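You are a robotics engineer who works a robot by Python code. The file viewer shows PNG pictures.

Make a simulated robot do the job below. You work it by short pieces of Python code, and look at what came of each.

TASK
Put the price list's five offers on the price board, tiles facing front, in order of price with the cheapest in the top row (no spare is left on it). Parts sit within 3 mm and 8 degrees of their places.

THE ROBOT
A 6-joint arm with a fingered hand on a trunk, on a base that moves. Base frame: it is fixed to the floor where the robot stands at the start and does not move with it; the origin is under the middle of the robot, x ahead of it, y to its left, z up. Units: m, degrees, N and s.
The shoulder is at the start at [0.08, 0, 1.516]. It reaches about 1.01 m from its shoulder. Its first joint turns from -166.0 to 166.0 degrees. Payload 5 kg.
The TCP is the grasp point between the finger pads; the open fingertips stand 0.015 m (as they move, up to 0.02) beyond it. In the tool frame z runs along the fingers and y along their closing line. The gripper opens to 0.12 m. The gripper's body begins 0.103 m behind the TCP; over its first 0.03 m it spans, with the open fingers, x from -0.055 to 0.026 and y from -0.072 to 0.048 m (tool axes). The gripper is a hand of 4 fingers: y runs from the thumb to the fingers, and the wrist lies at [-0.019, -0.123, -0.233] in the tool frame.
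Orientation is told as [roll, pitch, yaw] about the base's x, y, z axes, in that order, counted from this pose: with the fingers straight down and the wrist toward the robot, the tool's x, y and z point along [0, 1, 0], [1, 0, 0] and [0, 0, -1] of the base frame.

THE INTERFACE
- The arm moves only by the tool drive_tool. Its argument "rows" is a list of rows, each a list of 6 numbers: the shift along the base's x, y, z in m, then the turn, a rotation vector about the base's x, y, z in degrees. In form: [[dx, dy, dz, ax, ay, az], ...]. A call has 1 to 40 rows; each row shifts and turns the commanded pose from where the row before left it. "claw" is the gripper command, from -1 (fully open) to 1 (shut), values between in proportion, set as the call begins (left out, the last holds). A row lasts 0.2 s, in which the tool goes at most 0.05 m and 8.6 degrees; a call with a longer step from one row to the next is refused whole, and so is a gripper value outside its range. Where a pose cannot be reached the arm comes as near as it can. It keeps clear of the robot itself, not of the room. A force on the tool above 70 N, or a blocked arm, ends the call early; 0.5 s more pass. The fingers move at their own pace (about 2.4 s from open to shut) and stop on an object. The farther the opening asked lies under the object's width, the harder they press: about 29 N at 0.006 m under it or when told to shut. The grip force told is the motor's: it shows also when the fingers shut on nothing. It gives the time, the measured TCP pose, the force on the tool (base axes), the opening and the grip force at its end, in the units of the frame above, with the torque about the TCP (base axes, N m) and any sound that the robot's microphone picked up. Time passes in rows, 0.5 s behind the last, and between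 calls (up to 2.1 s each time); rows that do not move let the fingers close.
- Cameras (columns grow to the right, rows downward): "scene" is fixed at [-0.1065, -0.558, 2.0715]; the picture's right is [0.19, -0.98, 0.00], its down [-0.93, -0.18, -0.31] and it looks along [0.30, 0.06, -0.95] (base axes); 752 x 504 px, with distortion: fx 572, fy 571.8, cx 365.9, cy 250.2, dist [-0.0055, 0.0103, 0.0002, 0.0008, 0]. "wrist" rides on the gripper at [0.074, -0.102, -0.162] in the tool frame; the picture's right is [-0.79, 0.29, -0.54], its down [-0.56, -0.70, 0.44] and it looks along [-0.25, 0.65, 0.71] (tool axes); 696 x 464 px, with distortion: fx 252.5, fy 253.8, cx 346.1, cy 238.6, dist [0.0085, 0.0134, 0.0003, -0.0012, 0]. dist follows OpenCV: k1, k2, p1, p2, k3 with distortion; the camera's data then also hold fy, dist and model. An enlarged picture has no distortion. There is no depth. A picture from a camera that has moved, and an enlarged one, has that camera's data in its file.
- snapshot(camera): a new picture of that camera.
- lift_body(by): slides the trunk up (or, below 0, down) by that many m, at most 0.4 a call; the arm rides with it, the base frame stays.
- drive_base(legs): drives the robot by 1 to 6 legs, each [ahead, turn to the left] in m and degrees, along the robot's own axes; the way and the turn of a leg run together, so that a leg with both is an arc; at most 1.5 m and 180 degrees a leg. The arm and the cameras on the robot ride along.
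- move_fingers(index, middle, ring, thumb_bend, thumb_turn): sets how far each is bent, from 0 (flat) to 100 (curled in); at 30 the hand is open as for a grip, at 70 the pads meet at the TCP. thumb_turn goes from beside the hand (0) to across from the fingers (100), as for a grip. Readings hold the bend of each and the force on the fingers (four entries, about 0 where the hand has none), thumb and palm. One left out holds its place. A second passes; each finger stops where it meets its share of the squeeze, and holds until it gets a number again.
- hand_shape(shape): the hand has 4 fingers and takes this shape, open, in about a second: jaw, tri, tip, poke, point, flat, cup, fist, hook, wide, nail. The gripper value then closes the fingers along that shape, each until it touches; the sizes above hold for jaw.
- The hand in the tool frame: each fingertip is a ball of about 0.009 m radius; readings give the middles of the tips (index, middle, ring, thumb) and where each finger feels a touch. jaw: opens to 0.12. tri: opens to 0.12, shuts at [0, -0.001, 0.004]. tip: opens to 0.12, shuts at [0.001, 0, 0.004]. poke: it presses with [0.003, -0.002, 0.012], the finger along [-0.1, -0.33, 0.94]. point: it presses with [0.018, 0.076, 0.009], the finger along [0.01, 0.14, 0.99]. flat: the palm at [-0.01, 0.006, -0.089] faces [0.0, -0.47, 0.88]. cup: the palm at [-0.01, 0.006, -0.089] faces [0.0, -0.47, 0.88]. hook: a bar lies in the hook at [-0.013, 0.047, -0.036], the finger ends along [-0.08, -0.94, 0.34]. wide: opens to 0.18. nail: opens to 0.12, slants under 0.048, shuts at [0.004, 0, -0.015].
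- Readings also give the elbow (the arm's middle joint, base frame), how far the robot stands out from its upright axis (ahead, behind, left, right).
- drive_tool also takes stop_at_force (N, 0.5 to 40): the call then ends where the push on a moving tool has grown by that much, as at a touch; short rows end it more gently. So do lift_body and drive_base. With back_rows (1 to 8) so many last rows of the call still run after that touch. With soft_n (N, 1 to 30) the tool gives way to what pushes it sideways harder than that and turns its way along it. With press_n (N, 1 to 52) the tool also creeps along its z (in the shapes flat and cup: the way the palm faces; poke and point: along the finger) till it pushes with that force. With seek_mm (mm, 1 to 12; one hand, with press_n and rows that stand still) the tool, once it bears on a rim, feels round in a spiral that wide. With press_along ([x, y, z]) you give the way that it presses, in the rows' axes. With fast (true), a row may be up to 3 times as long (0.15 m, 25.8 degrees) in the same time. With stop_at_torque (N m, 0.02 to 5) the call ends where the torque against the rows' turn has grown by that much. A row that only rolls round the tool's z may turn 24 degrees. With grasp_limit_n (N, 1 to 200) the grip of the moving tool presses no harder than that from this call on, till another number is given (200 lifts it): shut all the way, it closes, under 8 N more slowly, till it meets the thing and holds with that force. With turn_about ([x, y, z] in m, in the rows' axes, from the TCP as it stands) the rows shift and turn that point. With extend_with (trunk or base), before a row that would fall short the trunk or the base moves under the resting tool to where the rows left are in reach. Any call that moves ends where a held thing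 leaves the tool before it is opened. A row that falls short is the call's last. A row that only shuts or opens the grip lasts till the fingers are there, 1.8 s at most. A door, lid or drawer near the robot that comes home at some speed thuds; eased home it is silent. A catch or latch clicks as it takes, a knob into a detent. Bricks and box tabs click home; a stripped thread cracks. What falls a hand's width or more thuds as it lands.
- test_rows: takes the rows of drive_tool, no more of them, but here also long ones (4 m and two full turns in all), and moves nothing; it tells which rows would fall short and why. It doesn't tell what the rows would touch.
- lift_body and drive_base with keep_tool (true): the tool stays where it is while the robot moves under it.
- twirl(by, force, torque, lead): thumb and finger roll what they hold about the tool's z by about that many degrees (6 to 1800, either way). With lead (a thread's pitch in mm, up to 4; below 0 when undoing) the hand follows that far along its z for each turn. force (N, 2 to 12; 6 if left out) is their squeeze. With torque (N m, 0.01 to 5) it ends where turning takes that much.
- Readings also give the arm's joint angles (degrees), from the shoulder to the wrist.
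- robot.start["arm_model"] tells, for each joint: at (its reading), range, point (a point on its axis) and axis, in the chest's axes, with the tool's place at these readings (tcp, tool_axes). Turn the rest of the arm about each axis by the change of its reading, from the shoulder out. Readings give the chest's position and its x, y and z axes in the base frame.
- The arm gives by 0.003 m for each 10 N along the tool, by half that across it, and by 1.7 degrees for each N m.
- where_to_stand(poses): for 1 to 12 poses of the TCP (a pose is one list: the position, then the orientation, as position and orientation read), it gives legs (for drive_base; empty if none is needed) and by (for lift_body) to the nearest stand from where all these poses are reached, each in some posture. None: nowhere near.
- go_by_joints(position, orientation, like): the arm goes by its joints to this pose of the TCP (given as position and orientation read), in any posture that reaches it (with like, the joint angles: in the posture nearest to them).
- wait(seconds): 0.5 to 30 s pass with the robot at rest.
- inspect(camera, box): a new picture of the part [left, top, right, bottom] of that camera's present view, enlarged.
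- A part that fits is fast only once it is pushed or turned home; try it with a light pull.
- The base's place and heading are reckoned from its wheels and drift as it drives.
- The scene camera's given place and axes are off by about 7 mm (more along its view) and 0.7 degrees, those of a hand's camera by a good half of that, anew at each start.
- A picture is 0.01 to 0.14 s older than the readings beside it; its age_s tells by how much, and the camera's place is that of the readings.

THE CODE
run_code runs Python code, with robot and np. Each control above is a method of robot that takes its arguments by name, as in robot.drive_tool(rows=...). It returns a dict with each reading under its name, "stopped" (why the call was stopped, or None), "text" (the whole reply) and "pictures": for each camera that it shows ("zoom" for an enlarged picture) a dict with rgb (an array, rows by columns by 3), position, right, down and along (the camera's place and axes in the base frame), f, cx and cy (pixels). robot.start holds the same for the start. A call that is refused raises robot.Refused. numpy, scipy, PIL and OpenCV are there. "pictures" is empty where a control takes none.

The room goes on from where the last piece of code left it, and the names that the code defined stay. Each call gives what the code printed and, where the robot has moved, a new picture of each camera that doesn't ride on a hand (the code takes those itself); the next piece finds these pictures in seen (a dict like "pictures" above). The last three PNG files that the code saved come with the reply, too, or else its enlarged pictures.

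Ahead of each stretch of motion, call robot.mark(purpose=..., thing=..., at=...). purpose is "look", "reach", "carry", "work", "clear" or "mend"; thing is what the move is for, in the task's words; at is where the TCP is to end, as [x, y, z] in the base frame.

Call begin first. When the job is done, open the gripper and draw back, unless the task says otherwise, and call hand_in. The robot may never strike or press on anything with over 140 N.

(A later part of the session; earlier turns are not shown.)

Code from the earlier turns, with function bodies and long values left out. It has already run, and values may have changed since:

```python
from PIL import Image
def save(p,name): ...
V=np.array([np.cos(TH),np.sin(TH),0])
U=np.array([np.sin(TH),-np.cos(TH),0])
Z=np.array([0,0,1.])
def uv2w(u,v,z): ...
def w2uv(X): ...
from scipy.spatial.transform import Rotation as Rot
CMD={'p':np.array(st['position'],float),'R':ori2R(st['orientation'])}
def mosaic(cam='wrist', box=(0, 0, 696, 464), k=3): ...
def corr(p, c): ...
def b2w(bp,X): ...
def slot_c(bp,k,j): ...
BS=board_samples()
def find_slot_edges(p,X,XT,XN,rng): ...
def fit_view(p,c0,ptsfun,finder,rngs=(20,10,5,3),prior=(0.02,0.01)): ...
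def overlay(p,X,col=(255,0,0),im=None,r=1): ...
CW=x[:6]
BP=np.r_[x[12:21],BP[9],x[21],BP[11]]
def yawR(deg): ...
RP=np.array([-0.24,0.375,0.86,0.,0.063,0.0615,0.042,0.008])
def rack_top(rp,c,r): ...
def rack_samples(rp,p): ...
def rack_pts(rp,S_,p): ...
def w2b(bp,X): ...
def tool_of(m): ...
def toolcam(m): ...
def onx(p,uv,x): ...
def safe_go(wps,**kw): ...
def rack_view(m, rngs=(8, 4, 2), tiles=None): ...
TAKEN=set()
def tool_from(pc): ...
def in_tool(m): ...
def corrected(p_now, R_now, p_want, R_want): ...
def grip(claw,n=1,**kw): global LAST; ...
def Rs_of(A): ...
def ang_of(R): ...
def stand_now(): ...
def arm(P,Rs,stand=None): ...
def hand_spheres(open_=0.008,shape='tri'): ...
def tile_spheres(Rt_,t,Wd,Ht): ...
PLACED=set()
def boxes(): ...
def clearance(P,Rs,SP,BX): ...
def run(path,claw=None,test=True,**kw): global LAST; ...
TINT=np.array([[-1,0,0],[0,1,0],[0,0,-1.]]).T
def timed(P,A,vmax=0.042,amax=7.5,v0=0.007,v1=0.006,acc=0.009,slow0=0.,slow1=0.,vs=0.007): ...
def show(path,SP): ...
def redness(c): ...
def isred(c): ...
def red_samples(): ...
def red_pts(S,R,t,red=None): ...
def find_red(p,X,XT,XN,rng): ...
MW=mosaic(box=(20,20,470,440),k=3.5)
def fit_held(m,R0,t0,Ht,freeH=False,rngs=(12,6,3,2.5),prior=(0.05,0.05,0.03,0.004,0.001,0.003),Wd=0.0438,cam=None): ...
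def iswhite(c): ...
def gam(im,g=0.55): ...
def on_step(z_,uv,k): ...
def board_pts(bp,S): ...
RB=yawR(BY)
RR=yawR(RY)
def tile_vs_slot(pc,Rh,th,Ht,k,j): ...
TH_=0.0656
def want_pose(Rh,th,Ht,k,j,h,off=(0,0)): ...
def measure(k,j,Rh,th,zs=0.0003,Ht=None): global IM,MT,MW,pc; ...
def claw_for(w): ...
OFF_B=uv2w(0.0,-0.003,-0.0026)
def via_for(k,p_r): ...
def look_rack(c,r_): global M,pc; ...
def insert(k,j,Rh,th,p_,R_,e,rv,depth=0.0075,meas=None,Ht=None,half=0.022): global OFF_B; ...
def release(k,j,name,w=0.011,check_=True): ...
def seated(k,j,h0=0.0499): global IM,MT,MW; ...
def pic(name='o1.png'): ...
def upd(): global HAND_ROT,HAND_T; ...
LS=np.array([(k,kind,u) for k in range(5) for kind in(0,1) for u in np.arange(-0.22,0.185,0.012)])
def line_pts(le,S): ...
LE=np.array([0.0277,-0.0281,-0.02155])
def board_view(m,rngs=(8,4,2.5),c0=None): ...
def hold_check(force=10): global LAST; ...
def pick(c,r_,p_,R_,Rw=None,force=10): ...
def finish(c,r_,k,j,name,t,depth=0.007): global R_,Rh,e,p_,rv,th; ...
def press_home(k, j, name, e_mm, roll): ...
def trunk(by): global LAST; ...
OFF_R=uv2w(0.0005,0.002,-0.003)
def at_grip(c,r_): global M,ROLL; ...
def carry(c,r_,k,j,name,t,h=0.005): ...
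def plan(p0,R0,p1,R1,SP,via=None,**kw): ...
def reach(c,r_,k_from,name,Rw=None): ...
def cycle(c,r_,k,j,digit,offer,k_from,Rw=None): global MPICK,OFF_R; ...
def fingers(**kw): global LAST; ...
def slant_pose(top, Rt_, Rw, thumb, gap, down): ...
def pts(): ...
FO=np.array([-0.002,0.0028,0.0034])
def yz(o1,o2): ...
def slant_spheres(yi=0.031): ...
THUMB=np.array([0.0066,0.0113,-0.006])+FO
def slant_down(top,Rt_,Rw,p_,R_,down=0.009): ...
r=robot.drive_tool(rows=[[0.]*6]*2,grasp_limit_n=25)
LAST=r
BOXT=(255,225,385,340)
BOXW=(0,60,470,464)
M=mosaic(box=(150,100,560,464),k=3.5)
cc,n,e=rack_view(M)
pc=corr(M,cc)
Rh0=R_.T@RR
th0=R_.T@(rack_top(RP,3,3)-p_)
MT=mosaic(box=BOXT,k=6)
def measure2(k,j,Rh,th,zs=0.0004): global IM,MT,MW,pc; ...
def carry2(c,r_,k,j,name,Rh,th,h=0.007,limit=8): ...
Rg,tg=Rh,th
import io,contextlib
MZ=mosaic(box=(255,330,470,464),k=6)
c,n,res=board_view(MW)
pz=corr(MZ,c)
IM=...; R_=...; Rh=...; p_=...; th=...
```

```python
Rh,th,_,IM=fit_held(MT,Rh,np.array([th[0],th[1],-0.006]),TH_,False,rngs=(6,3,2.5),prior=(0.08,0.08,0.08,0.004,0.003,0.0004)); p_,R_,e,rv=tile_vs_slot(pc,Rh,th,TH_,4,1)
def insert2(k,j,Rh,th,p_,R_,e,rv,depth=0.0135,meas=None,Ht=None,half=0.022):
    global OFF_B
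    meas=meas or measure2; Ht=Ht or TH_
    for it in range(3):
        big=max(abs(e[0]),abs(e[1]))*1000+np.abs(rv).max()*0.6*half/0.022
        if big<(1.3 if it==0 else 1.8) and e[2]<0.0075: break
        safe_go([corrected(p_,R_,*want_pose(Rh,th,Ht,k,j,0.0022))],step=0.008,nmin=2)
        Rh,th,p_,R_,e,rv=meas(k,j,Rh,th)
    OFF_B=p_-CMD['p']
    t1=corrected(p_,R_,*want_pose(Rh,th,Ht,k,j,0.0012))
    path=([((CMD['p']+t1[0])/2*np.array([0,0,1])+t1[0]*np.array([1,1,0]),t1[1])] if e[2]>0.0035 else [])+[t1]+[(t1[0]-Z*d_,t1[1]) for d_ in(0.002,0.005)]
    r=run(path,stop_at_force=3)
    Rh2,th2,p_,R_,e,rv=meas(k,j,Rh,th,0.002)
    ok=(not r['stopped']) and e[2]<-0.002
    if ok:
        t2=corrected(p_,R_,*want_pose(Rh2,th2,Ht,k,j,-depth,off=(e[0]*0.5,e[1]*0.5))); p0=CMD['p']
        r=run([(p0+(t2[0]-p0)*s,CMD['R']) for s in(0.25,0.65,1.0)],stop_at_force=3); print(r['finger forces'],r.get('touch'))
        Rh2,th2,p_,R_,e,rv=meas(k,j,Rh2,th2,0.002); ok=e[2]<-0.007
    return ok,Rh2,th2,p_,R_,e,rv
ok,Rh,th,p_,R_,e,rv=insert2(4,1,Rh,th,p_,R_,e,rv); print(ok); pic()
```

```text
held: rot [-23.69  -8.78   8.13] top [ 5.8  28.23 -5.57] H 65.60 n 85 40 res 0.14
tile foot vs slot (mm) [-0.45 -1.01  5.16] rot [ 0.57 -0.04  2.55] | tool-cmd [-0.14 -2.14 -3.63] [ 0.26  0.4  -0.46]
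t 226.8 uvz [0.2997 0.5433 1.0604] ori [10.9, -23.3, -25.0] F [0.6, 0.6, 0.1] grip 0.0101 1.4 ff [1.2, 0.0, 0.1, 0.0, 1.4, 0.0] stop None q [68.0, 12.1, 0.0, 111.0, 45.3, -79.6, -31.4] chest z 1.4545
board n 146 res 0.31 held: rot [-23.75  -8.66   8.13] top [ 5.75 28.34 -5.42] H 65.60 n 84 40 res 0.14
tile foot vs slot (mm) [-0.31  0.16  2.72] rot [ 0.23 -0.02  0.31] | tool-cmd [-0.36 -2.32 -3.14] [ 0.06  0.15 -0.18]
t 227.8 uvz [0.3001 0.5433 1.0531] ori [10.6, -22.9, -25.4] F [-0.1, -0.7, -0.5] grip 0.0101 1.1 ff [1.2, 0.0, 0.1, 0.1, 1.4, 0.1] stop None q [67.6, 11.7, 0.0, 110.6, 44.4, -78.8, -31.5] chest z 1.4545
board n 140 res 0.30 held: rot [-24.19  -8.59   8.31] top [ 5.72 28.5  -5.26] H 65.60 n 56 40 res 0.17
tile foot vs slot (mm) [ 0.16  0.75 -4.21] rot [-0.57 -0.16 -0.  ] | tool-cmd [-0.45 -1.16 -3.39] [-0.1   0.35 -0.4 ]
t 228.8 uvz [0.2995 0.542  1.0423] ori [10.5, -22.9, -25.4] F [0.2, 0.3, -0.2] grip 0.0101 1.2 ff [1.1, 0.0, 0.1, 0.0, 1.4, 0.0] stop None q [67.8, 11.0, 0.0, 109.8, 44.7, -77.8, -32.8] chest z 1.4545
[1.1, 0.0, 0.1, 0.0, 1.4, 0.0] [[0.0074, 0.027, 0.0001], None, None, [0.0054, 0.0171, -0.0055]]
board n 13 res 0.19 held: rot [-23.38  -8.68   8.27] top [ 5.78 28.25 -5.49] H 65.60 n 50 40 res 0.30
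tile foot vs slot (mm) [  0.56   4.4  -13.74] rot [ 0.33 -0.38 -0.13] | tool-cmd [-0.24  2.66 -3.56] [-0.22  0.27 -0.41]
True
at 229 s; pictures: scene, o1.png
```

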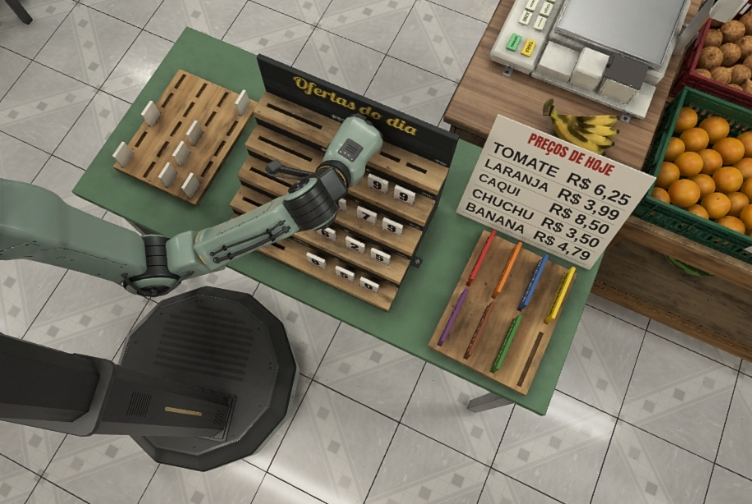

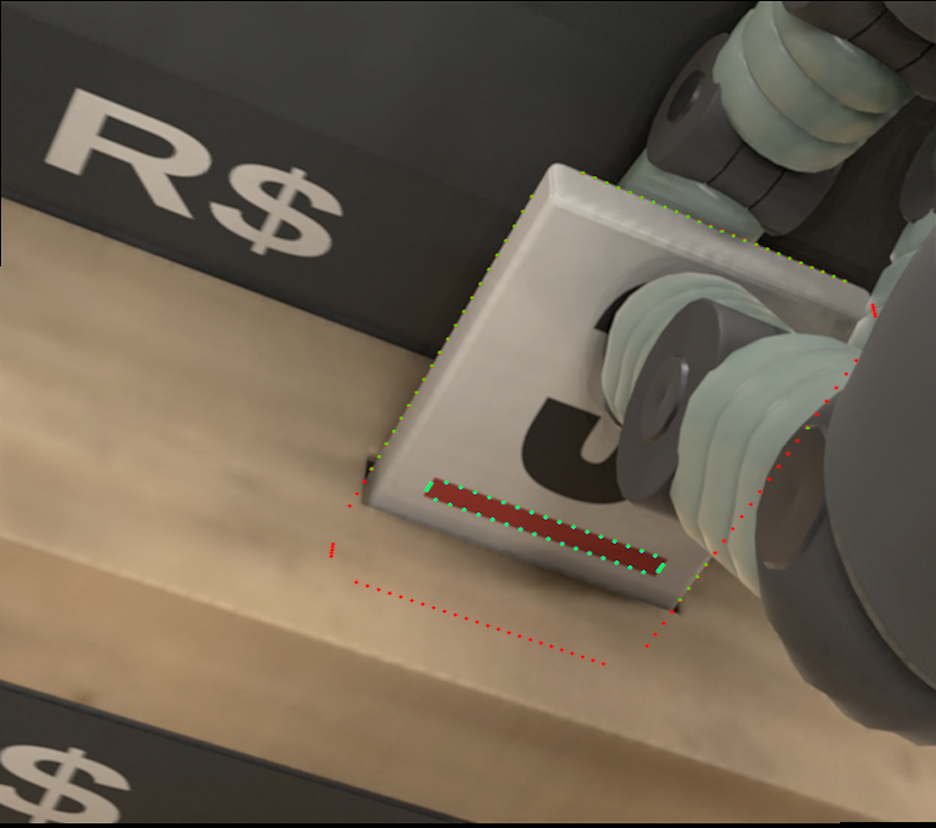

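```python
CLAST=CW.copy()
def board_view(m,rngs=(16,8,4,2.5),c0=None):
    global CLAST
    keep=np.array([(int(a),int(b)) not in PLACED for a,b in BS[:,:2]])
    def pts():
        a=board_pts(BP,BS[keep]); b=line_pts(LE,LS); return tuple(np.vstack([x,y]) for x,y in zip(a,b))
    best=None
    for ci in([CLAST,CW] if c0 is None else [c0]):
        c,good,mm,n,res=fit_view(m,ci,pts,find_slot_edges,rngs=rngs,prior=(0.002,0.001))
        sc=(np.abs(res)<1).sum()
        if best is None or sc>best[0]*1.1: best=(sc,c,good.sum(),np.median(np.abs(res)))
        if sc>100: break
    if best[0]>60: CLAST=best[1]
    return best[1:]
c,n,res=board_view(MW); print(n,res,(c[3:]-CW[3:])*1000); pc=corr(MW,c); tile_vs_slot(pc,Rh,th,TH_,4,1)
def seated2(k,j,h0=0.0499):
    global MW,MT,IM
    MW=mosaic(box=BOXW,k=3.5); MT=mosaic(box=(225,235,385,390),k=6)
    c,n,e=board_view(MW); pc=corr(MT,c); t0=b2w(BP,slot_c(BP,k,j)+[0,0,h0])
    with contextlib.redirect_stdout(io.StringIO()):
        R,t,_,IM=fit_held(MT,RB,t0,0.047,False,rngs=(20,10,5,3,2.5),prior=(0.03,0.03,0.02,0.001,0.001,0.006),cam=pc)
    e=(w2b(BP,t)-slot_c(BP,k,j))*1000
    print('SEATED? board n',n,'tile top vs slot',e.round(2),'rot',np.degrees(Rot.from_matrix(RB.T@R).as_rotvec()).round(2))
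    return e
def release2(k,j,name,check_=True):
    p,R=CMD['p'],CMD['R']
    robot.mark(purpose='clear',thing=name,at=[float(x) for x in p+Z*0.04-V*0.014])
    r=fingers(index=51,thumb_bend=73)
    r=run([(p+Z*a-V*b,R) for a,b in((0.004,0),(0.012,0),(0.022,0.0005),(0.032,0.005),(0.038,0.012),(0.04,0.016))],stop_at_force=8)
    print(r['bend'],r['fingertips'])
    if check_: seated2(k,j)
    PLACED.add((k,j))
release2(4,1,'digit tile 3 (CHUCHU 3,50)'); pic()
```

```text
136 0.3196740230597934 [-1.7597  1.2189  0.2312]
tile foot vs slot (mm) [  0.53  -0.39 -13.63] rot [ 0.09 -0.4  -0.16] | tool-cmd [-0.32 -1.93 -3.35] [-0.17  0.51 -0.43]
t 230.1 bend [50.0, 86.0, 100.0, 76.0, 100.0] tips [[0.008, 0.0377, 0.0055], [-0.0115, -0.0168, -0.0351], [-0.0327, -0.0113, -0.0738], [0.0043, 0.0041, -0.0009]] ff [0.0, 0.0, 0.1, 0.0, 0.0, 0.0] touch None F [-0.8, 0.0, 0.9] grip 0.0207 0.2 fingers None
t 232.4 uvz [0.2998 0.5269 1.0819] ori [10.5, -22.9, -25.4] F [-0.1, 0.0, -0.5] grip 0.0194 0.0 ff [0.0, 0.0, 0.0, 0.0, 0.0, 0.1] stop None q [69.5, 12.4, 0.0, 115.3, 45.0, -83.6, -28.8] chest z 1.4545
[51.0, 86.0, 100.0, 76.0, 100.0] [[0.0072, 0.0372, 0.0042], [-0.0115, -0.0168, -0.0351], [-0.0327, -0.0113, -0.0738], [0.0043, 0.0041, -0.0009]]
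SEATED? board n 164 tile top vs slot [-0.26  0.81 49.81] rot [-0.13 -0.1   0.  ]
at 232 s; pictures: scene, o1.png
```

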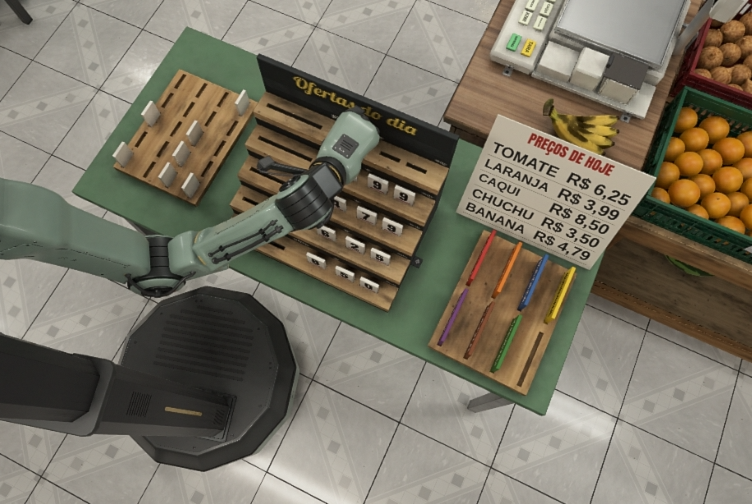

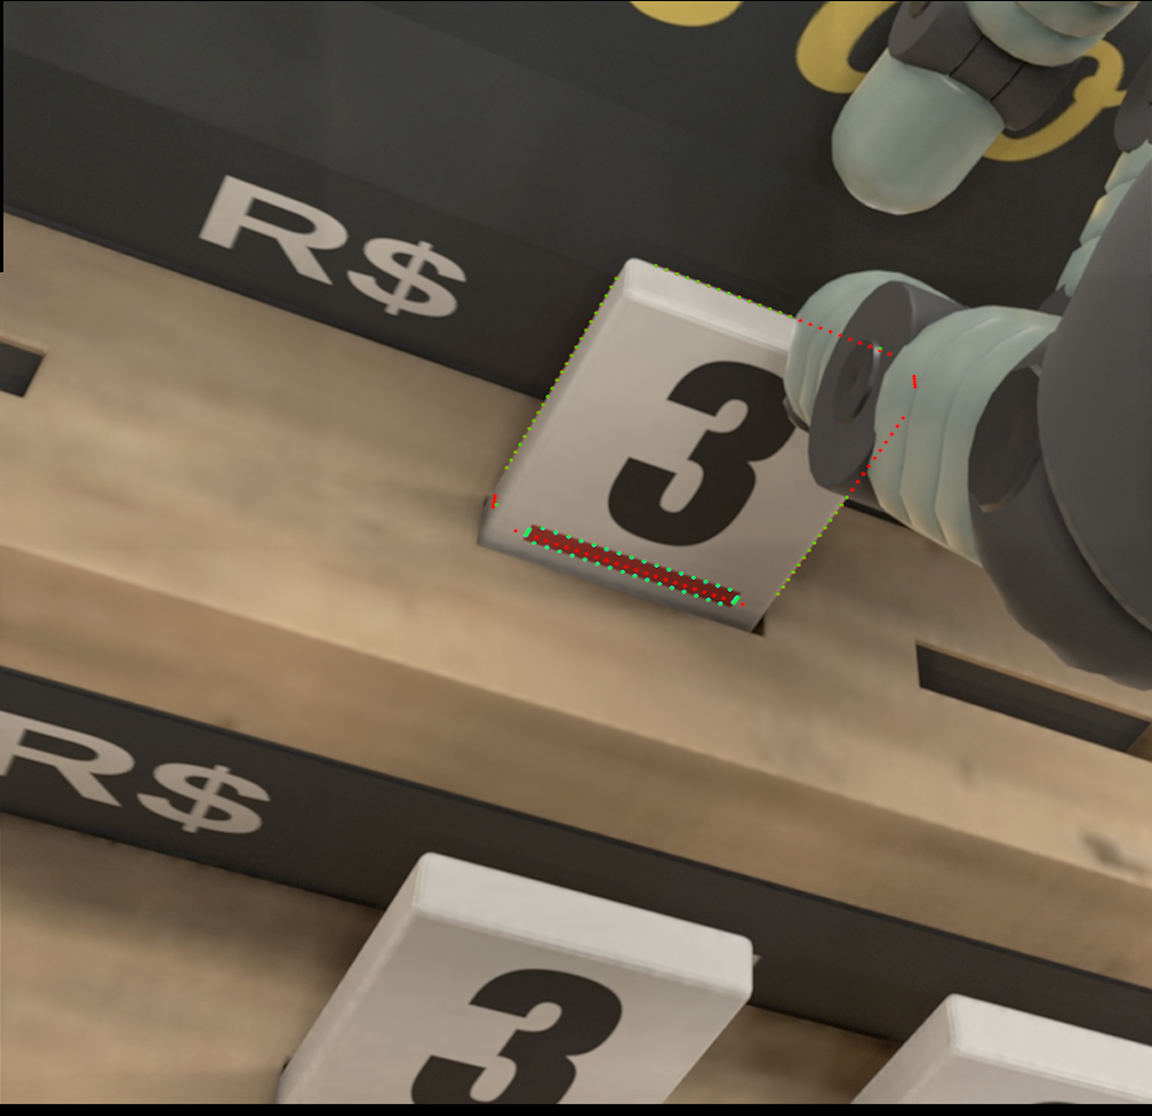

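```python
RSL=Rh.copy(); TSL=th.copy()
def slantR(Rt_,extra): return Rot.from_rotvec(Rt_[:,1]*np.radians(extra)).as_matrix()@Rt_@RSL.T
for ex in(0,5): print(ex,ang_of(slantR(RR,ex)))
for k in[(3,4),(2,2)]:
    for zc in(1.42,1.435,1.455,1.48,1.50):
        out=[]
        for ex in(0,5,10):
            R=slantR(RR,ex); P_=np.array([slant_pose(rack_top(RP,*k),RR,R,THUMB,0,0.009)+Z*(dz+0.003) for dz in(0.0,0.015,0.025)]); a=arm(P_,np.array([R]*3),(np.array([0.08,0,zc]),0.))
            out.append('D %.3f J6 %s'%(a['D'].max(),a['J6'].round(0)))
        print(k,zc,' | '.join(out))
```

```text
0 [-111.1464   22.9077   10.0926]
5 [-111.2712   22.3352   15.0613]
(3, 4) 1.42 D 0.733 J6 [105. 108. 109.] | D 0.725 J6 [105. 107. 108.] | D 0.719 J6 [104. 106. 107.]
(3, 4) 1.435 D 0.742 J6 [102. 105. 107.] | D 0.734 J6 [102. 105. 106.] | D 0.728 J6 [102. 104. 105.]
(3, 4) 1.455 D 0.754 J6 [ 96. 101. 104.] | D 0.746 J6 [ 98. 101. 103.] | D 0.740 J6 [ 98. 101. 103.]
(3, 4) 1.48 D 0.769 J6 [95. 96. 96.] | D 0.762 J6 [93. 94. 98.] | D 0.756 J6 [92. 96. 98.]
(3, 4) 1.5 D 0.782 J6 [94. 95. 95.] | D 0.775 J6 [93. 93. 93.] | D 0.769 J6 [91. 91. 92.]
(2, 2) 1.42 D 0.678 J6 [122. 124. 125.] | D 0.672 J6 [121. 122. 123.] | D 0.667 J6 [119. 121. 122.]
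(2, 2) 1.435 D 0.687 J6 [120. 122. 123.] | D 0.681 J6 [119. 121. 122.] | D 0.677 J6 [118. 119. 120.]
(2, 2) 1.455 D 0.700 J6 [117. 119. 121.] | D 0.695 J6 [116. 118. 119.] | D 0.690 J6 [115. 117. 118.]
(2, 2) 1.48 D 0.717 J6 [113. 116. 117.] | D 0.712 J6 [113. 115. 116.] | D 0.707 J6 [112. 114. 115.]
(2, 2) 1.5 D 0.731 J6 [109. 112. 114.] | D 0.725 J6 [109. 112. 113.] | D 0.722 J6 [108. 111. 112.]
at 232 s; pictures: none, as the robot has not moved
```

```python
def look_slant(c,r_):
    global M,pc
    M=mosaic(box=(150,100,620,464),k=3.5); cc,n,e=rack_view(M,rngs=(12,6,3,2)); pc=corr(M,cc); p_,R_=tool_from(pc)
    print('rack n',n,'res %.2f'%e,'dc',((cc[3:]-CW[3:])*1000).round(1),'thumb in tile frame',(RR.T@(p_+R_@THUMB-rack_top(RP,c,r_))*1000).round(1),'tool-cmd',(w2uv(p_-CMD['p'])*1000).round(1))
    return p_,R_,n,e
def reach_slant(c,r_,name,Rw,dz=0.0):
    robot.mark(purpose='reach',thing=name,at=[float(x) for x in slant_pose(rack_top(RP,c,r_),RR,Rw,THUMB,0,0.009)])
    fingers(index=44,thumb_bend=80)
    p1=slant_pose(rack_top(RP,c,r_),RR,Rw,THUMB,0.005,-0.014)-OFF_R+Z*dz
    d0=(Z*0.3-V)/np.linalg.norm(Z*0.3-V)
    Pd,Ad,bad=plan(CMD['p'],CMD['R'],p1,Rw,slant_spheres(0.048),via=np.array([uv2w(0.12,0.5,1.09),uv2w(-0.03,0.55,0.99)]),margin=0.022,d0=d0,lead=(0.0,0.008)); assert bad<0.004
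    r=run(timed(Pd,Ad)); print(r['bend'],r['fingertips'])
OFF_R=uv2w(0.0,0.001,-0.003)
Rs_=slantR(RR,8)
reach_slant(3,4,'digit tile 5',Rs_)
p_,R_,n,res=look_slant(3,4)
Image.fromarray(gam(overlay(pc,rack_pts(RP,rack_samples(RP,pc),pc)[0]),0.8)).save('m.png')
```

```text
t 233.3 bend [44.0, 86.0, 100.0, 79.0, 100.0] tips [[0.008, 0.0471, 0.0049], [-0.0119, -0.0162, -0.0347], [-0.0327, -0.0113, -0.0738], [0.0049, 0.0129, -0.0055]] ff [0.1, 0.0, 0.1, 0.0, 0.1, 0.1] touch None F [-0.1, -1.2, 0.8] grip 0.023 0.0 fingers None
plan: len 0.53 worst short 0.0001 J2min -12 J6max 106.4 J1 -14..70 Dmax 0.730 zmax 1.085
t 237.8 uvz [-0.0887  0.6337  0.8544] ori [19.5, -20.8, -118.6] F [0.4, 0.4, 1.1] grip 0.023 0.1 ff [0.1, 0.0, 0.1, 0.0, 0.1, 0.1] stop None q [-14.0, 34.9, 0.0, 38.7, -54.0, -102.3, 137.8] chest z 1.4545
[44.0, 86.0, 100.0, 79.0, 100.0] [[0.008, 0.0471, 0.0049], [-0.0119, -0.0162, -0.0347], [-0.0327, -0.0113, -0.0738], [0.0049, 0.0129, -0.0055]]
rack n 12 res 0.15 dc [ 1.7  0.7 -2.3] thumb in tile frame [ -0.1 -19.8  14.6] tool-cmd [-1.8  1.1 -2.3]
at 238 s; pictures: scene, m.png
```

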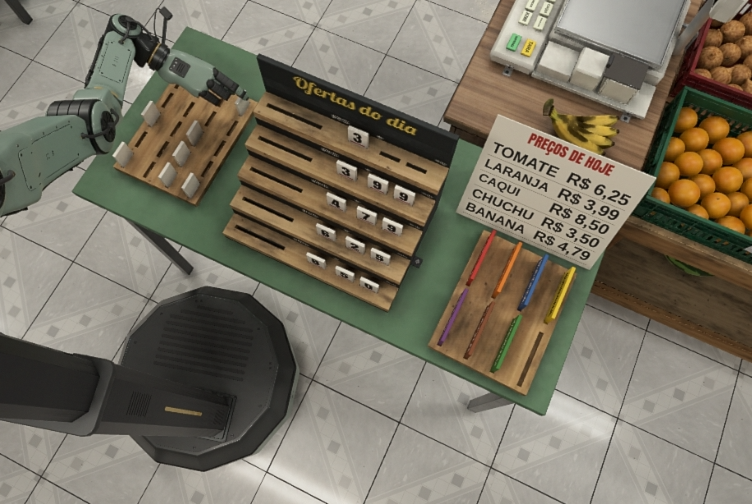

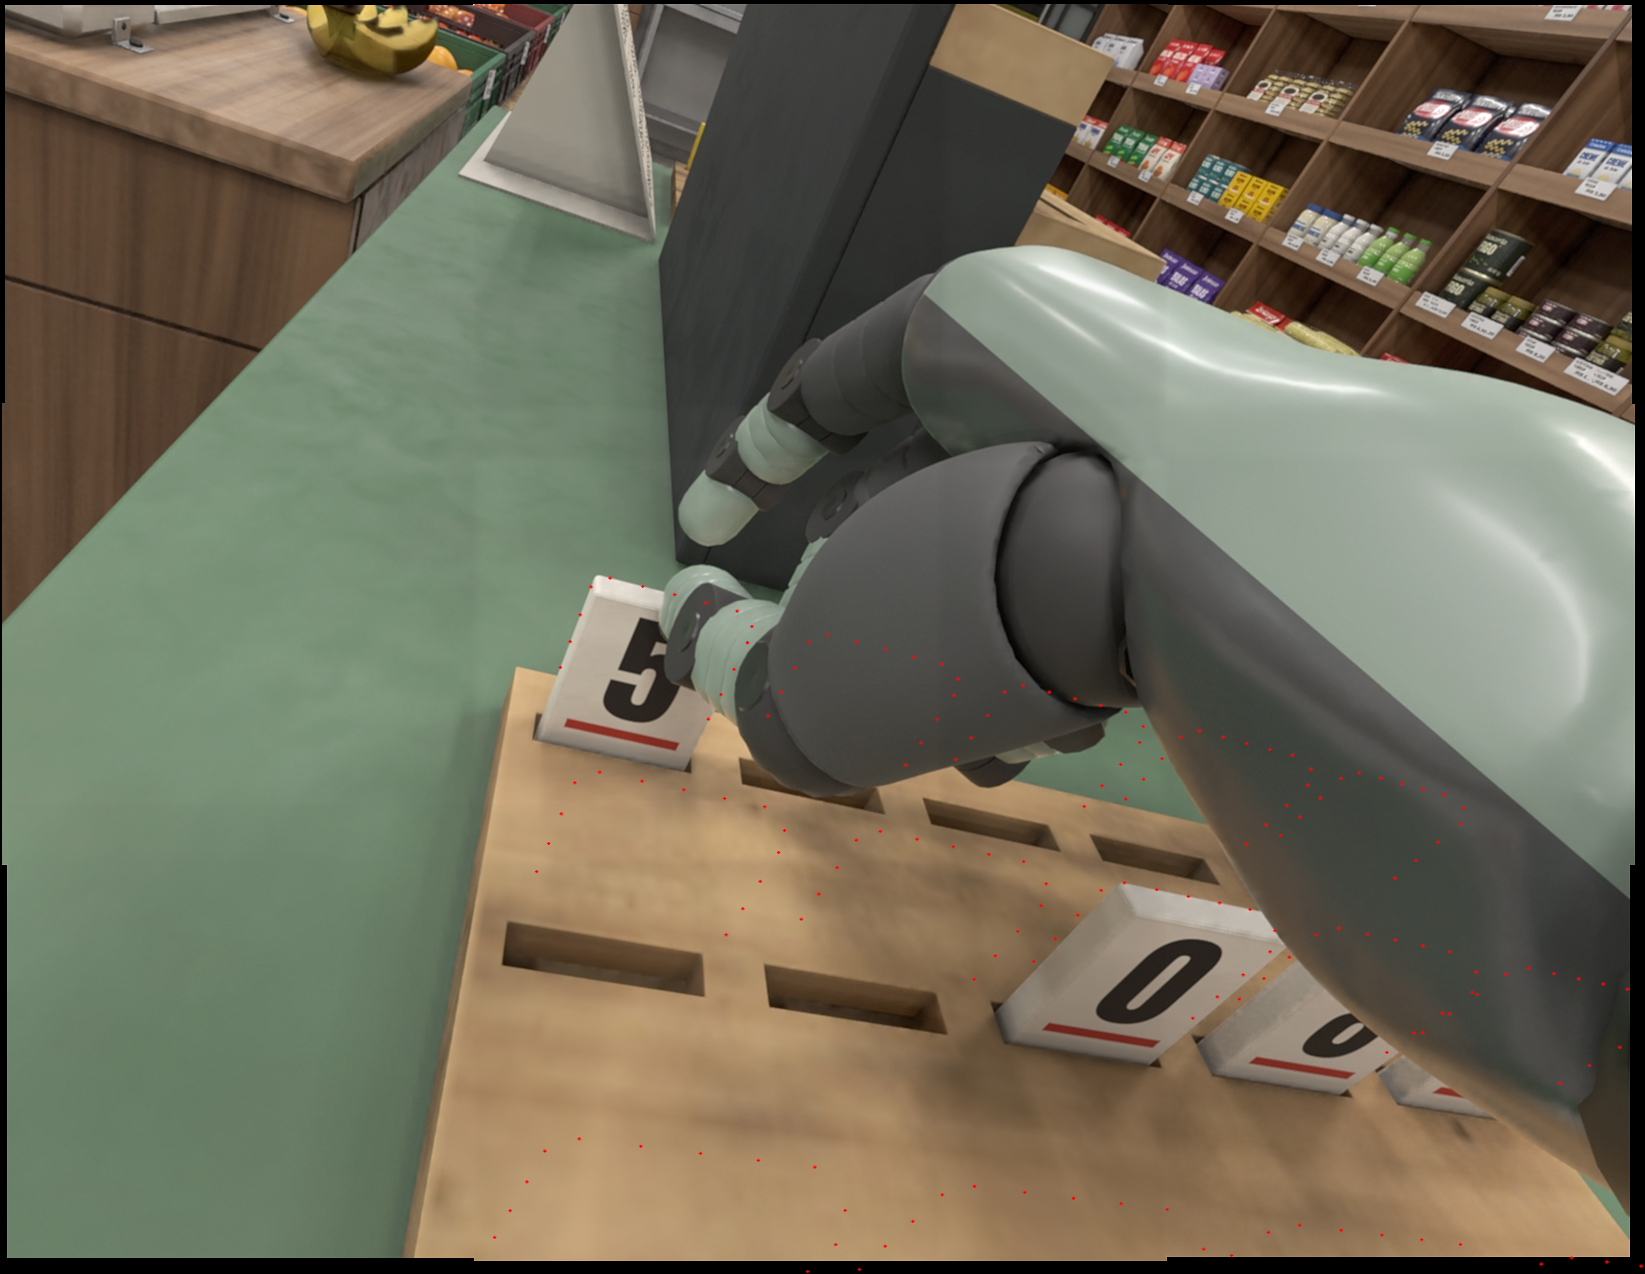

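```python
def tile_direct(c,r_,p_,R_,box=(245,235,385,350)):
    global MT,IM
    MT=mosaic(box=box,k=6)
    Rh,th,_,IM=fit_held(MT,R_.T@RR,R_.T@(rack_top(RP,c,r_)-p_),0.052,False,rngs=(12,6,3,2.5),prior=(0.01,0.01,0.01,0.003,0.003,0.003))
    p2=rack_top(RP,c,r_)-R_@th; print('tool shift',w2uv(p2-p_)*1000); return p2,R_
def squeeze_slant():
    global LAST
    fingers(index=62,thumb_bend=83)
    for i in range(2):
        LAST=robot.wait(seconds=0.5); print(LAST['bend'],LAST['fingertips'],LAST['finger forces'],LAST.get('touch'))
        if LAST['finger forces'][0]>1.0: break
THUMB=np.array([0.0055,0.012,-0.0057])+FO
p_,R_=tile_direct(3,4,p_,R_)
r=slant_down(rack_top(RP,3,4),RR,Rs_,p_,R_,down=0.008)
squeeze_slant()
MT=mosaic(box=BOXT,k=6)
Rh0=CMD['R'].T@RR; th0=THUMB+Rh0@np.array([0,0.0125,0.008])
Rh,th,_,IM=fit_held(MT,Rh0,th0,0.052,False,rngs=(20,12,6,3,2.5),prior=(0.05,0.05,0.05,0.003,0.003,0.003)); pic()
print('tile vs rack',np.degrees(Rot.from_matrix(Rh0.T@Rh).as_rotvec()),Rh0.T@(th-th0)*1000)
```

```text
held: rot [-22.54 -16.73   9.93] top [ 2.59 25.71 16.35] H 52.00 n 45 40 res 0.12
tool shift [ 1.8607 -0.2802 -1.3428]
t 238.8 uvz [-0.0832  0.6342  0.8338] ori [19.3, -20.7, -118.9] F [-0.5, -0.9, 0.5] grip 0.023 0.0 ff [0.0, 0.0, 0.0, 0.0, 0.0, 0.1] stop None q [-13.5, 38.8, 0.0, 27.4, -53.0, -97.9, 143.8] chest z 1.4545
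t 240.1 bend [51.0, 86.0, 100.0, 80.0, 100.0] tips [[0.0086, 0.0364, 0.0062], [-0.0117, -0.0147, -0.0347], [-0.0327, -0.0113, -0.0738], [0.0076, 0.0151, -0.0079]] ff [0.9, 0.0, 0.1, 0.0, 1.0, 0.0] touch [[0.0079, 0.0296, 0.0006], None, None, [0.0077, 0.0208, -0.0058]] F [-1.2, -0.3, 0.1] grip 0.0104 0.7 fingers None
[51.0, 86.0, 100.0, 82.0, 100.0] [[0.0079, 0.036, 0.0061], [-0.0117, -0.0147, -0.0347], [-0.0327, -0.0113, -0.0738], [0.0058, 0.0162, -0.008]] [1.9, 0.0, 0.0, 0.0, 2.3, 0.0] [[0.0074, 0.0301, -0.0003], None, None, [0.0065, 0.0216, -0.005]]
held: rot [-23.44 -16.68  10.37] top [ 6.67 30.46 -2.79] H 52.00 n 55 40 res 0.13
tile vs rack [-0.3612 -0.2006  0.347 ] [ 0.6352  1.8418 -0.963 ]
at 241 s; pictures: scene, o1.png
```

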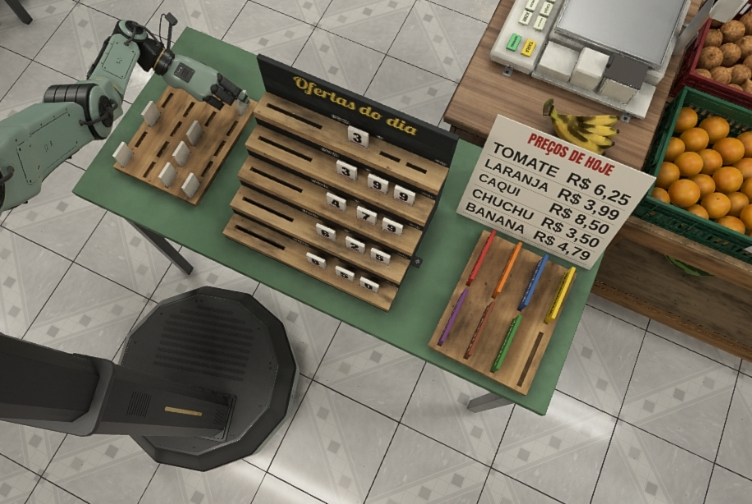

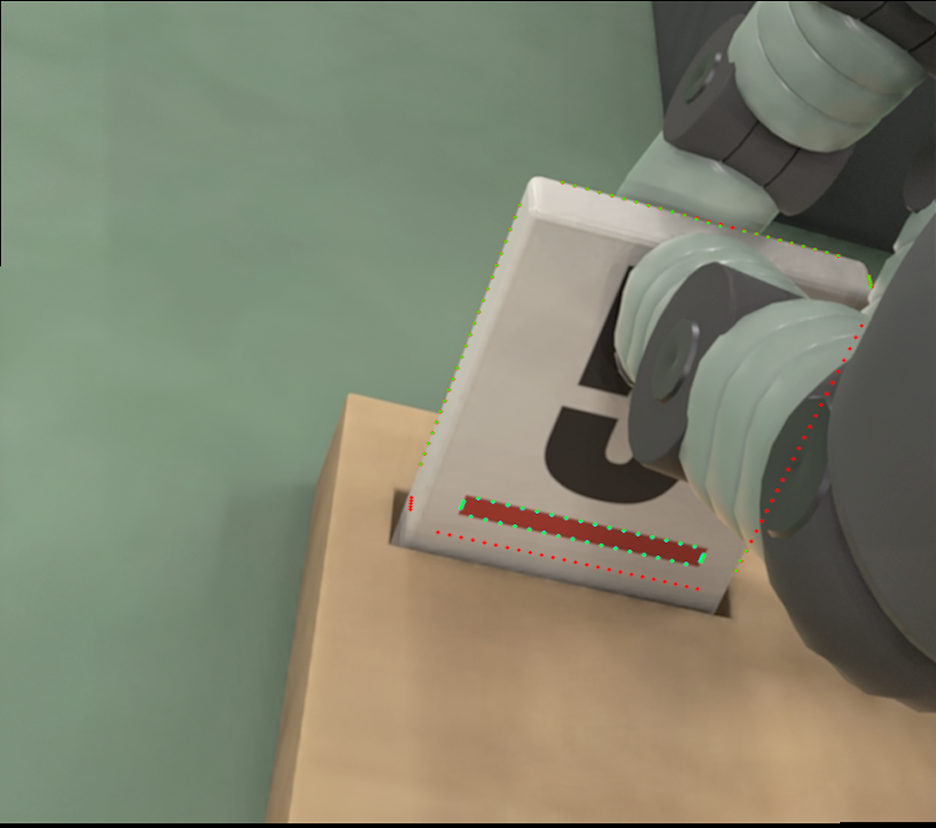

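```python
robot.mark(purpose='mend',thing='digit tile 5',at=[float(x) for x in CMD['p']])
r=fingers(thumb_bend=79)
if r['finger forces'][0]<1.0: r=fingers(index=62)
if r['finger forces'][0]<1.0: LAST=robot.wait(seconds=0.5); print(LAST['bend'],LAST['fingertips'],LAST['finger forces'],LAST.get('touch'))
MT=mosaic(box=BOXT,k=6)
Rh,th,_,IM=fit_held(MT,Rh,th,0.052,False,rngs=(20,12,6,3,2.5),prior=(0.05,0.05,0.05,0.003,0.003,0.003)); pic()
def depths(Rh,th):
    tp=np.array(LAST['fingertips'])+FO; print('index, thumb in tile frame',((tp[[0,3]]-th)@Rh*1000).round(1).tolist())
depths(Rh,th)
```

```text
t 241.5 bend [51.0, 86.0, 100.0, 79.0, 100.0] tips [[0.0079, 0.036, 0.0061], [-0.0122, -0.0164, -0.0348], [-0.0327, -0.0113, -0.0738], [0.0066, 0.0111, -0.0051]] ff [0.1, 0.0, 0.0, 0.0, 0.0, 0.0] touch None F [0.5, 0.9, -0.2] grip 0.0127 0.2 fingers None
t 242.6 bend [55.0, 86.0, 100.0, 77.0, 100.0] tips [[0.0072, 0.0297, 0.0054], [-0.0123, -0.0169, -0.0343], [-0.0327, -0.0113, -0.0738], [0.0049, 0.0078, -0.0044]] ff [1.2, 0.0, 0.0, 0.0, 1.3, 0.1] touch [[0.0071, 0.0231, 0.0026], None, None, [0.005, 0.014, -0.0033]] F [-0.1, 0.4, 0.2] grip 0.0099 1.5 fingers None
held: rot [-35.86 -12.76  12.45] top [ 6.58 33.52 -4.4 ] H 52.00 n 50 13 res 0.16
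index, thumb in tile frame [[-0.8, 6.9, -11.3], [-3.1, -16.5, -16.3]]
at 243 s; pictures: scene, o1.png
```

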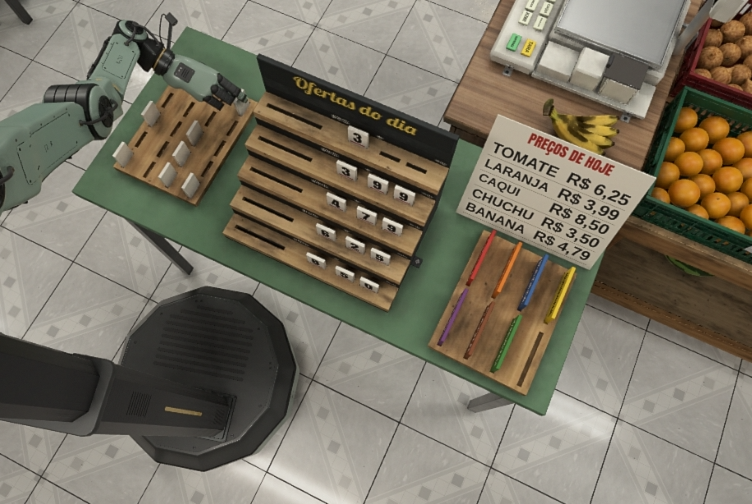

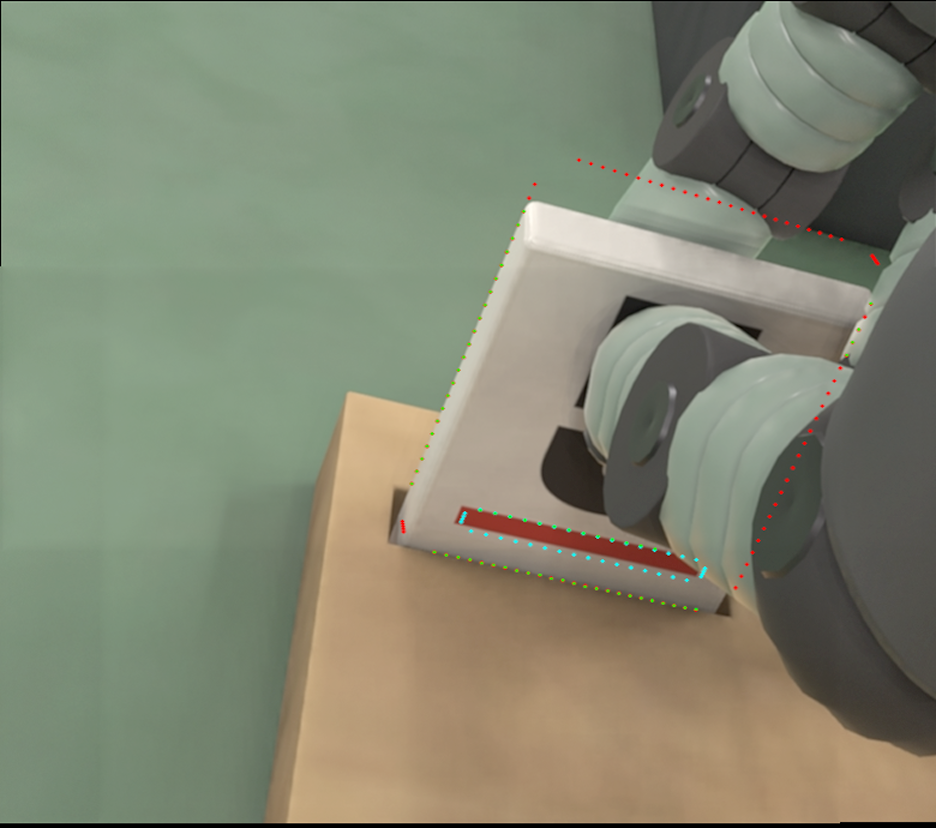

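```python
Ri=Rh0@Rot.from_rotvec([np.radians(5),0,0]).as_matrix(); ti=np.array([0.00667,0.03046,-0.00279])-Rh0[:,1]*0.005
Rh,th,_,IM=fit_held(MT,Ri,ti,0.047,False,rngs=(12,6,3,2.5),prior=(0.05,0.05,0.05,0.003,0.003,0.003)); pic(); depths(Rh,th)
print('tile vs upright',np.degrees(Rot.from_matrix(Rh0.T@Rh).as_rotvec()))
```

```text
held: rot [-19.32 -15.95  11.15] top [ 5.69 26.8  -2.83] H 47.00 n 54 34 res 0.19
index, thumb in tile frame [[-1.0, 9.3, -9.0], [-1.6, -14.7, -7.3]]
tile vs upright [3.863  0.0646 0.6121]
at 243 s; pictures: o1.png
```

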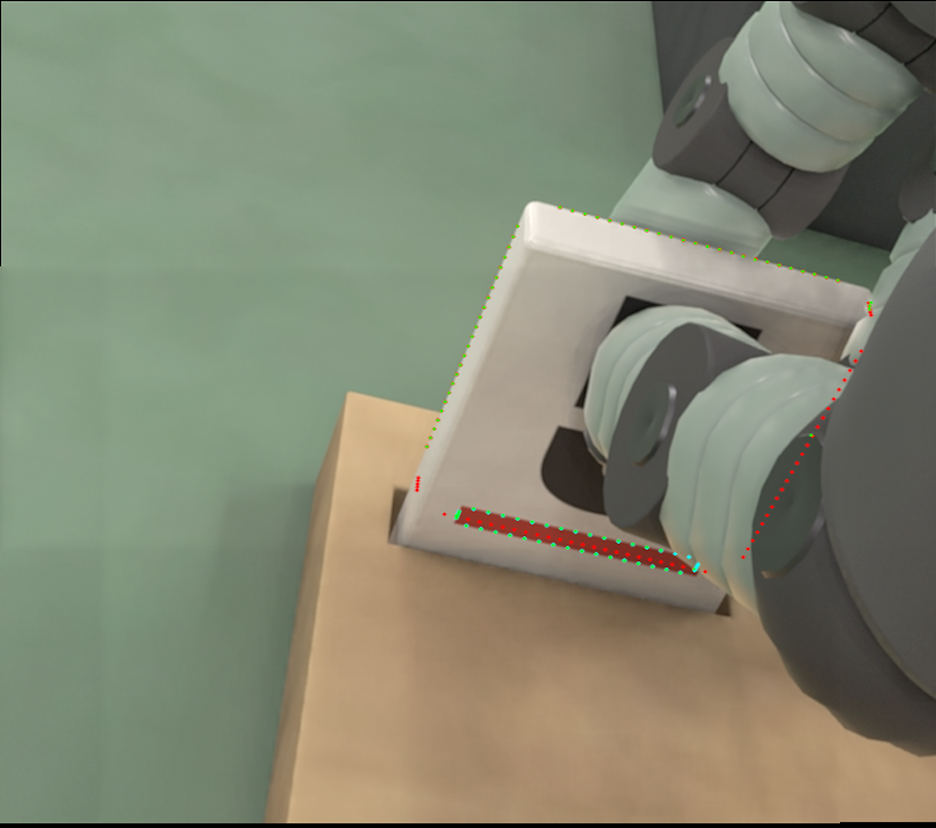

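```python
TAKEN.add((3,4))
def carry2(k,j,name,Rh,th,h=0.007,limit=8,shift=np.zeros(3),via=None):
    p1,R1=want_pose(Rh,th,TH_,k,j,h,off=(0,-0.001)); p1=p1-OFF_B
    robot.mark(purpose='carry',thing=name,at=[float(x) for x in want_pose(Rh,th,TH_,k,j,-0.0135)[0]])
    SP=np.vstack([slant_spheres(LAST['fingertips'][0][1]),tile_spheres(Rh,th,0.044,0.066)])
    print('hand clearance at the seat',clearance(want_pose(Rh,th,TH_,k,j,-0.0135)[0][None],R1[None],SP[:-9],boxes()).min())
    p0=CMD['p']+Z*0.014+shift; d1=(Z-V*0.6)/np.linalg.norm(Z-V*0.6)
    Pd,Ad,bad=plan(p0,CMD['R'],p1,R1,SP,via=np.array([uv2w(-0.03,0.53,1.0),uv2w(0.12,0.5,1.11),uv2w(0.3,0.49,1.12)]),d1=d1,margin=0.018); assert bad<0.004,bad
    Pd=np.vstack([CMD['p'],CMD['p']+shift+Z*0.003,Pd]); Ad=np.vstack([Ad[0],Ad[0],Ad])
    r=run(timed(Pd,Ad,slow0=0.014,slow1=0.006,vmax=0.036,acc=0.007,vs=0.006),grasp_limit_n=limit); print(r['bend'],r['fingertips'],r.get('touch')); assert not r['stopped']
Rg=Rh@Rot.from_rotvec([np.radians(-2),0,0]).as_matrix(); tg=np.array([0.0062,0.0255,-0.0035])
carry2(4,2,'digit tile 5 (CHUCHU 3,50)',Rg,tg,h=0.008,shift=U*0.003)
Rh,th,p_,R_,e,rv=measure2(4,2,Rg,tg,0.003); pic(); depths(Rh,th)
```

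```text
hand clearance at the seat 0.006581791007892046
plan: len 0.65 worst short 0.0001 J2min -10 J6max 106.1 J1 -14..74 Dmax 0.733 zmax 1.090
t 248.3 uvz [0.3704 0.5436 1.0674] ori [18.7, -19.4, -29.6] F [0.2, 0.2, 0.0] grip 0.0093 1.3 ff [1.2, 0.0, 0.1, 0.0, 1.4, 0.0] stop None q [73.3, 22.4, 0.0, 97.4, 49.0, -84.1, -29.2] chest z 1.4545
[55.0, 86.0, 100.0, 78.0, 100.0] [[0.0072, 0.0297, 0.0054], [-0.0128, -0.0159, -0.0355], [-0.0327, -0.0113, -0.0738], [0.0049, 0.0078, -0.0044]] [[0.0078, 0.0245, 0.0025], None, None, [0.0053, 0.014, -0.0026]]
board n 119 res 0.23 held: rot [-19.96 -15.53  13.24] top [ 6.54 24.81 -4.6 ] H 65.60 n 84 40 res 0.16
tile foot vs slot (mm) [-0.57  1.73  7.17] rot [1.48 0.06 1.84] | tool-cmd [-0.73 -0.32 -4.77] [ 0.06  0.19 -0.35]
index, thumb in tile frame [[0.4, 11.7, -10.2], [-1.2, -12.3, -8.7]]
at 248 s; pictures: scene, o1.png
```

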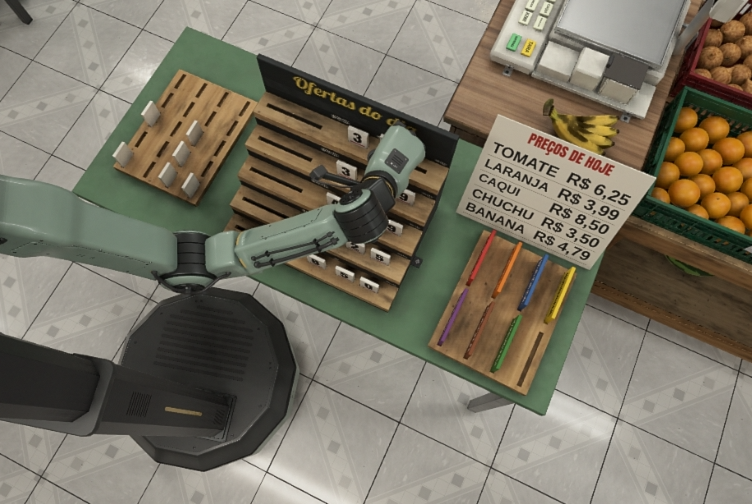

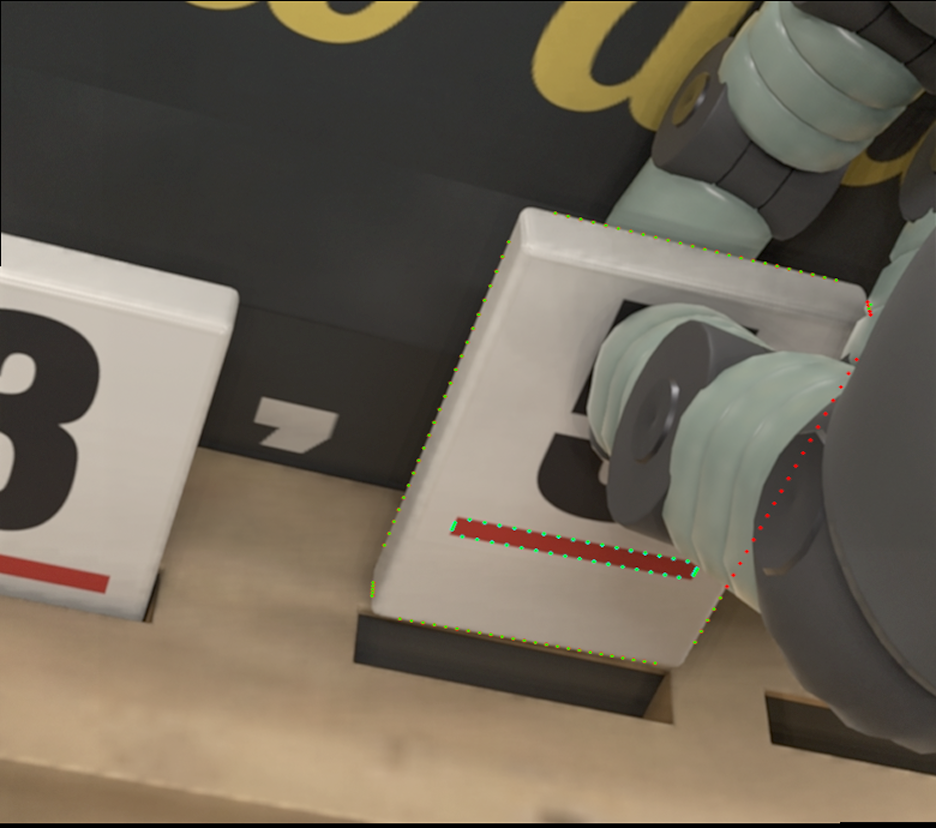

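```python
pw,Rw=want_pose(Rh,th,TH_,4,2,-0.0135); cl=clearance(pw[None],Rw[None],slant_spheres(0.0297),boxes())[0]; print('clearance',cl.min().round(4),cl.argmin(),cl[:10].round(4))
assert cl.min()>0.003
def release2(k,j,name,check_=True):
    p,R=CMD['p'],CMD['R']; b=LAST['bend']
    robot.mark(purpose='clear',thing=name,at=[float(x) for x in p+Z*0.04-V*0.014])
    r=fingers(index=b[0]-2,thumb_bend=min(73,b[3]-5))
    r=run([(p+Z*a-V*b,R) for a,b in((0.004,0),(0.012,0),(0.022,0.0005),(0.032,0.005),(0.038,0.012),(0.04,0.016))],stop_at_force=8)
    print(r['bend'],r['fingertips'])
    if check_: seated2(k,j)
    PLACED.add((k,j))
ok,Rh,th,p_,R_,e,rv=insert2(4,2,Rh,th,p_,R_,e,rv); print(ok)
if ok: release2(4,2,'digit tile 5 (CHUCHU 3,50)')
pic()
```

```text
clearance 0.0055 3 [0.0069 0.0064 0.0059 0.0055 0.0063 0.0071 0.0079 0.0154 0.0229 0.0326]
t 249.1 uvz [0.3701 0.5427 1.0632] ori [18.1, -18.2, -31.2] F [0.0, -0.3, 0.6] grip 0.0093 1.4 ff [1.2, 0.0, 0.0, 0.0, 1.5, 0.0] stop None q [72.7, 21.8, 0.0, 98.6, 46.5, -83.7, -27.3] chest z 1.4545
board n 88 res 0.24 held: rot [-19.95 -15.48  13.28] top [ 6.53 24.82 -4.58] H 65.60 n 84 40 res 0.14
tile foot vs slot (mm) [ 0.41 -0.28  3.04] rot [ 0.25 -0.14 -0.04] | tool-cmd [-0.49 -0.84 -4.01] [-0.17  0.01 -0.44]
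t 250.1 uvz [0.3702 0.5431 1.056 ] ori [18.1, -17.4, -31.2] F [-0.6, 0.3, -0.1] grip 0.0094 1.4 ff [1.2, 0.0, 0.1, 0.1, 1.4, 0.0] stop None q [72.5, 21.7, 0.0, 97.9, 46.1, -83.7, -27.6] chest z 1.4545
board n 93 res 0.22 held: rot [-16.53 -15.81  13.08] top [ 6.93 23.43 -6.09] H 65.60 n 78 3 res 0.15
tile foot vs slot (mm) [ 0.26  0.89 -2.71] rot [ 2.91 -0.43 -0.74] | tool-cmd [-0.37 -1.62 -3.93] [ 0.1   0.32 -0.43]
t 251.2 uvz [0.3714 0.5464 1.0473] ori [18.1, -17.4, -31.2] F [0.1, -0.2, -0.6] grip 0.0093 1.1 ff [1.3, 0.0, 0.1, 0.0, 1.4, 0.0] stop None q [72.3, 21.5, 0.0, 96.6, 46.1, -82.4, -28.5] chest z 1.4545
[1.3, 0.0, 0.1, 0.0, 1.4, 0.0] [[0.0069, 0.0228, 0.0019], None, None, [0.0052, 0.0134, -0.0032]]
board n 81 res 0.19 held: rot [-21.64 -15.74  12.92] top [ 6.58 25.07 -4.43] H 65.60 n 50 40 res 0.27
tile foot vs slot (mm) [  0.39   0.21 -13.12] rot [-2.1   0.09 -0.19] | tool-cmd [-0.56 -0.75 -3.54] [ 0.03  0.34 -0.48]
True
t 252.5 bend [54.0, 86.0, 100.0, 74.0, 100.0] tips [[0.0078, 0.0334, 0.0053], [-0.0122, -0.0176, -0.0347], [-0.0327, -0.0113, -0.0738], [0.0039, 0.0029, -0.0008]] ff [2.2, 0.1, 0.1, 0.0, 0.0, 0.1] touch [[0.0106, 0.0508, -0.0079], None, None, None] F [-2.2, 0.3, -0.1] grip 0.0161 0.9 fingers None
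t 254.8 uvz [0.3694 0.5286 1.0876] ori [18.1, -17.5, -31.2] F [-0.1, -0.9, -1.1] grip 0.0176 0.1 ff [0.0, 0.1, 0.0, 0.0, 0.1, 0.0] stop None q [74.0, 22.6, 0.0, 102.2, 46.6, -88.0, -24.6] chest z 1.4545
[53.0, 86.0, 100.0, 74.0, 100.0] [[0.0078, 0.035, 0.0051], [-0.0122, -0.0176, -0.0347], [-0.0327, -0.0113, -0.0738], [0.0039, 0.0029, -0.0008]]
SEATED? board n 114 tile top vs slot [-0.01 -0.11 49.65] rot [ 0.02 -0.09 -0.34]
at 255 s; pictures: scene, o1.png
```

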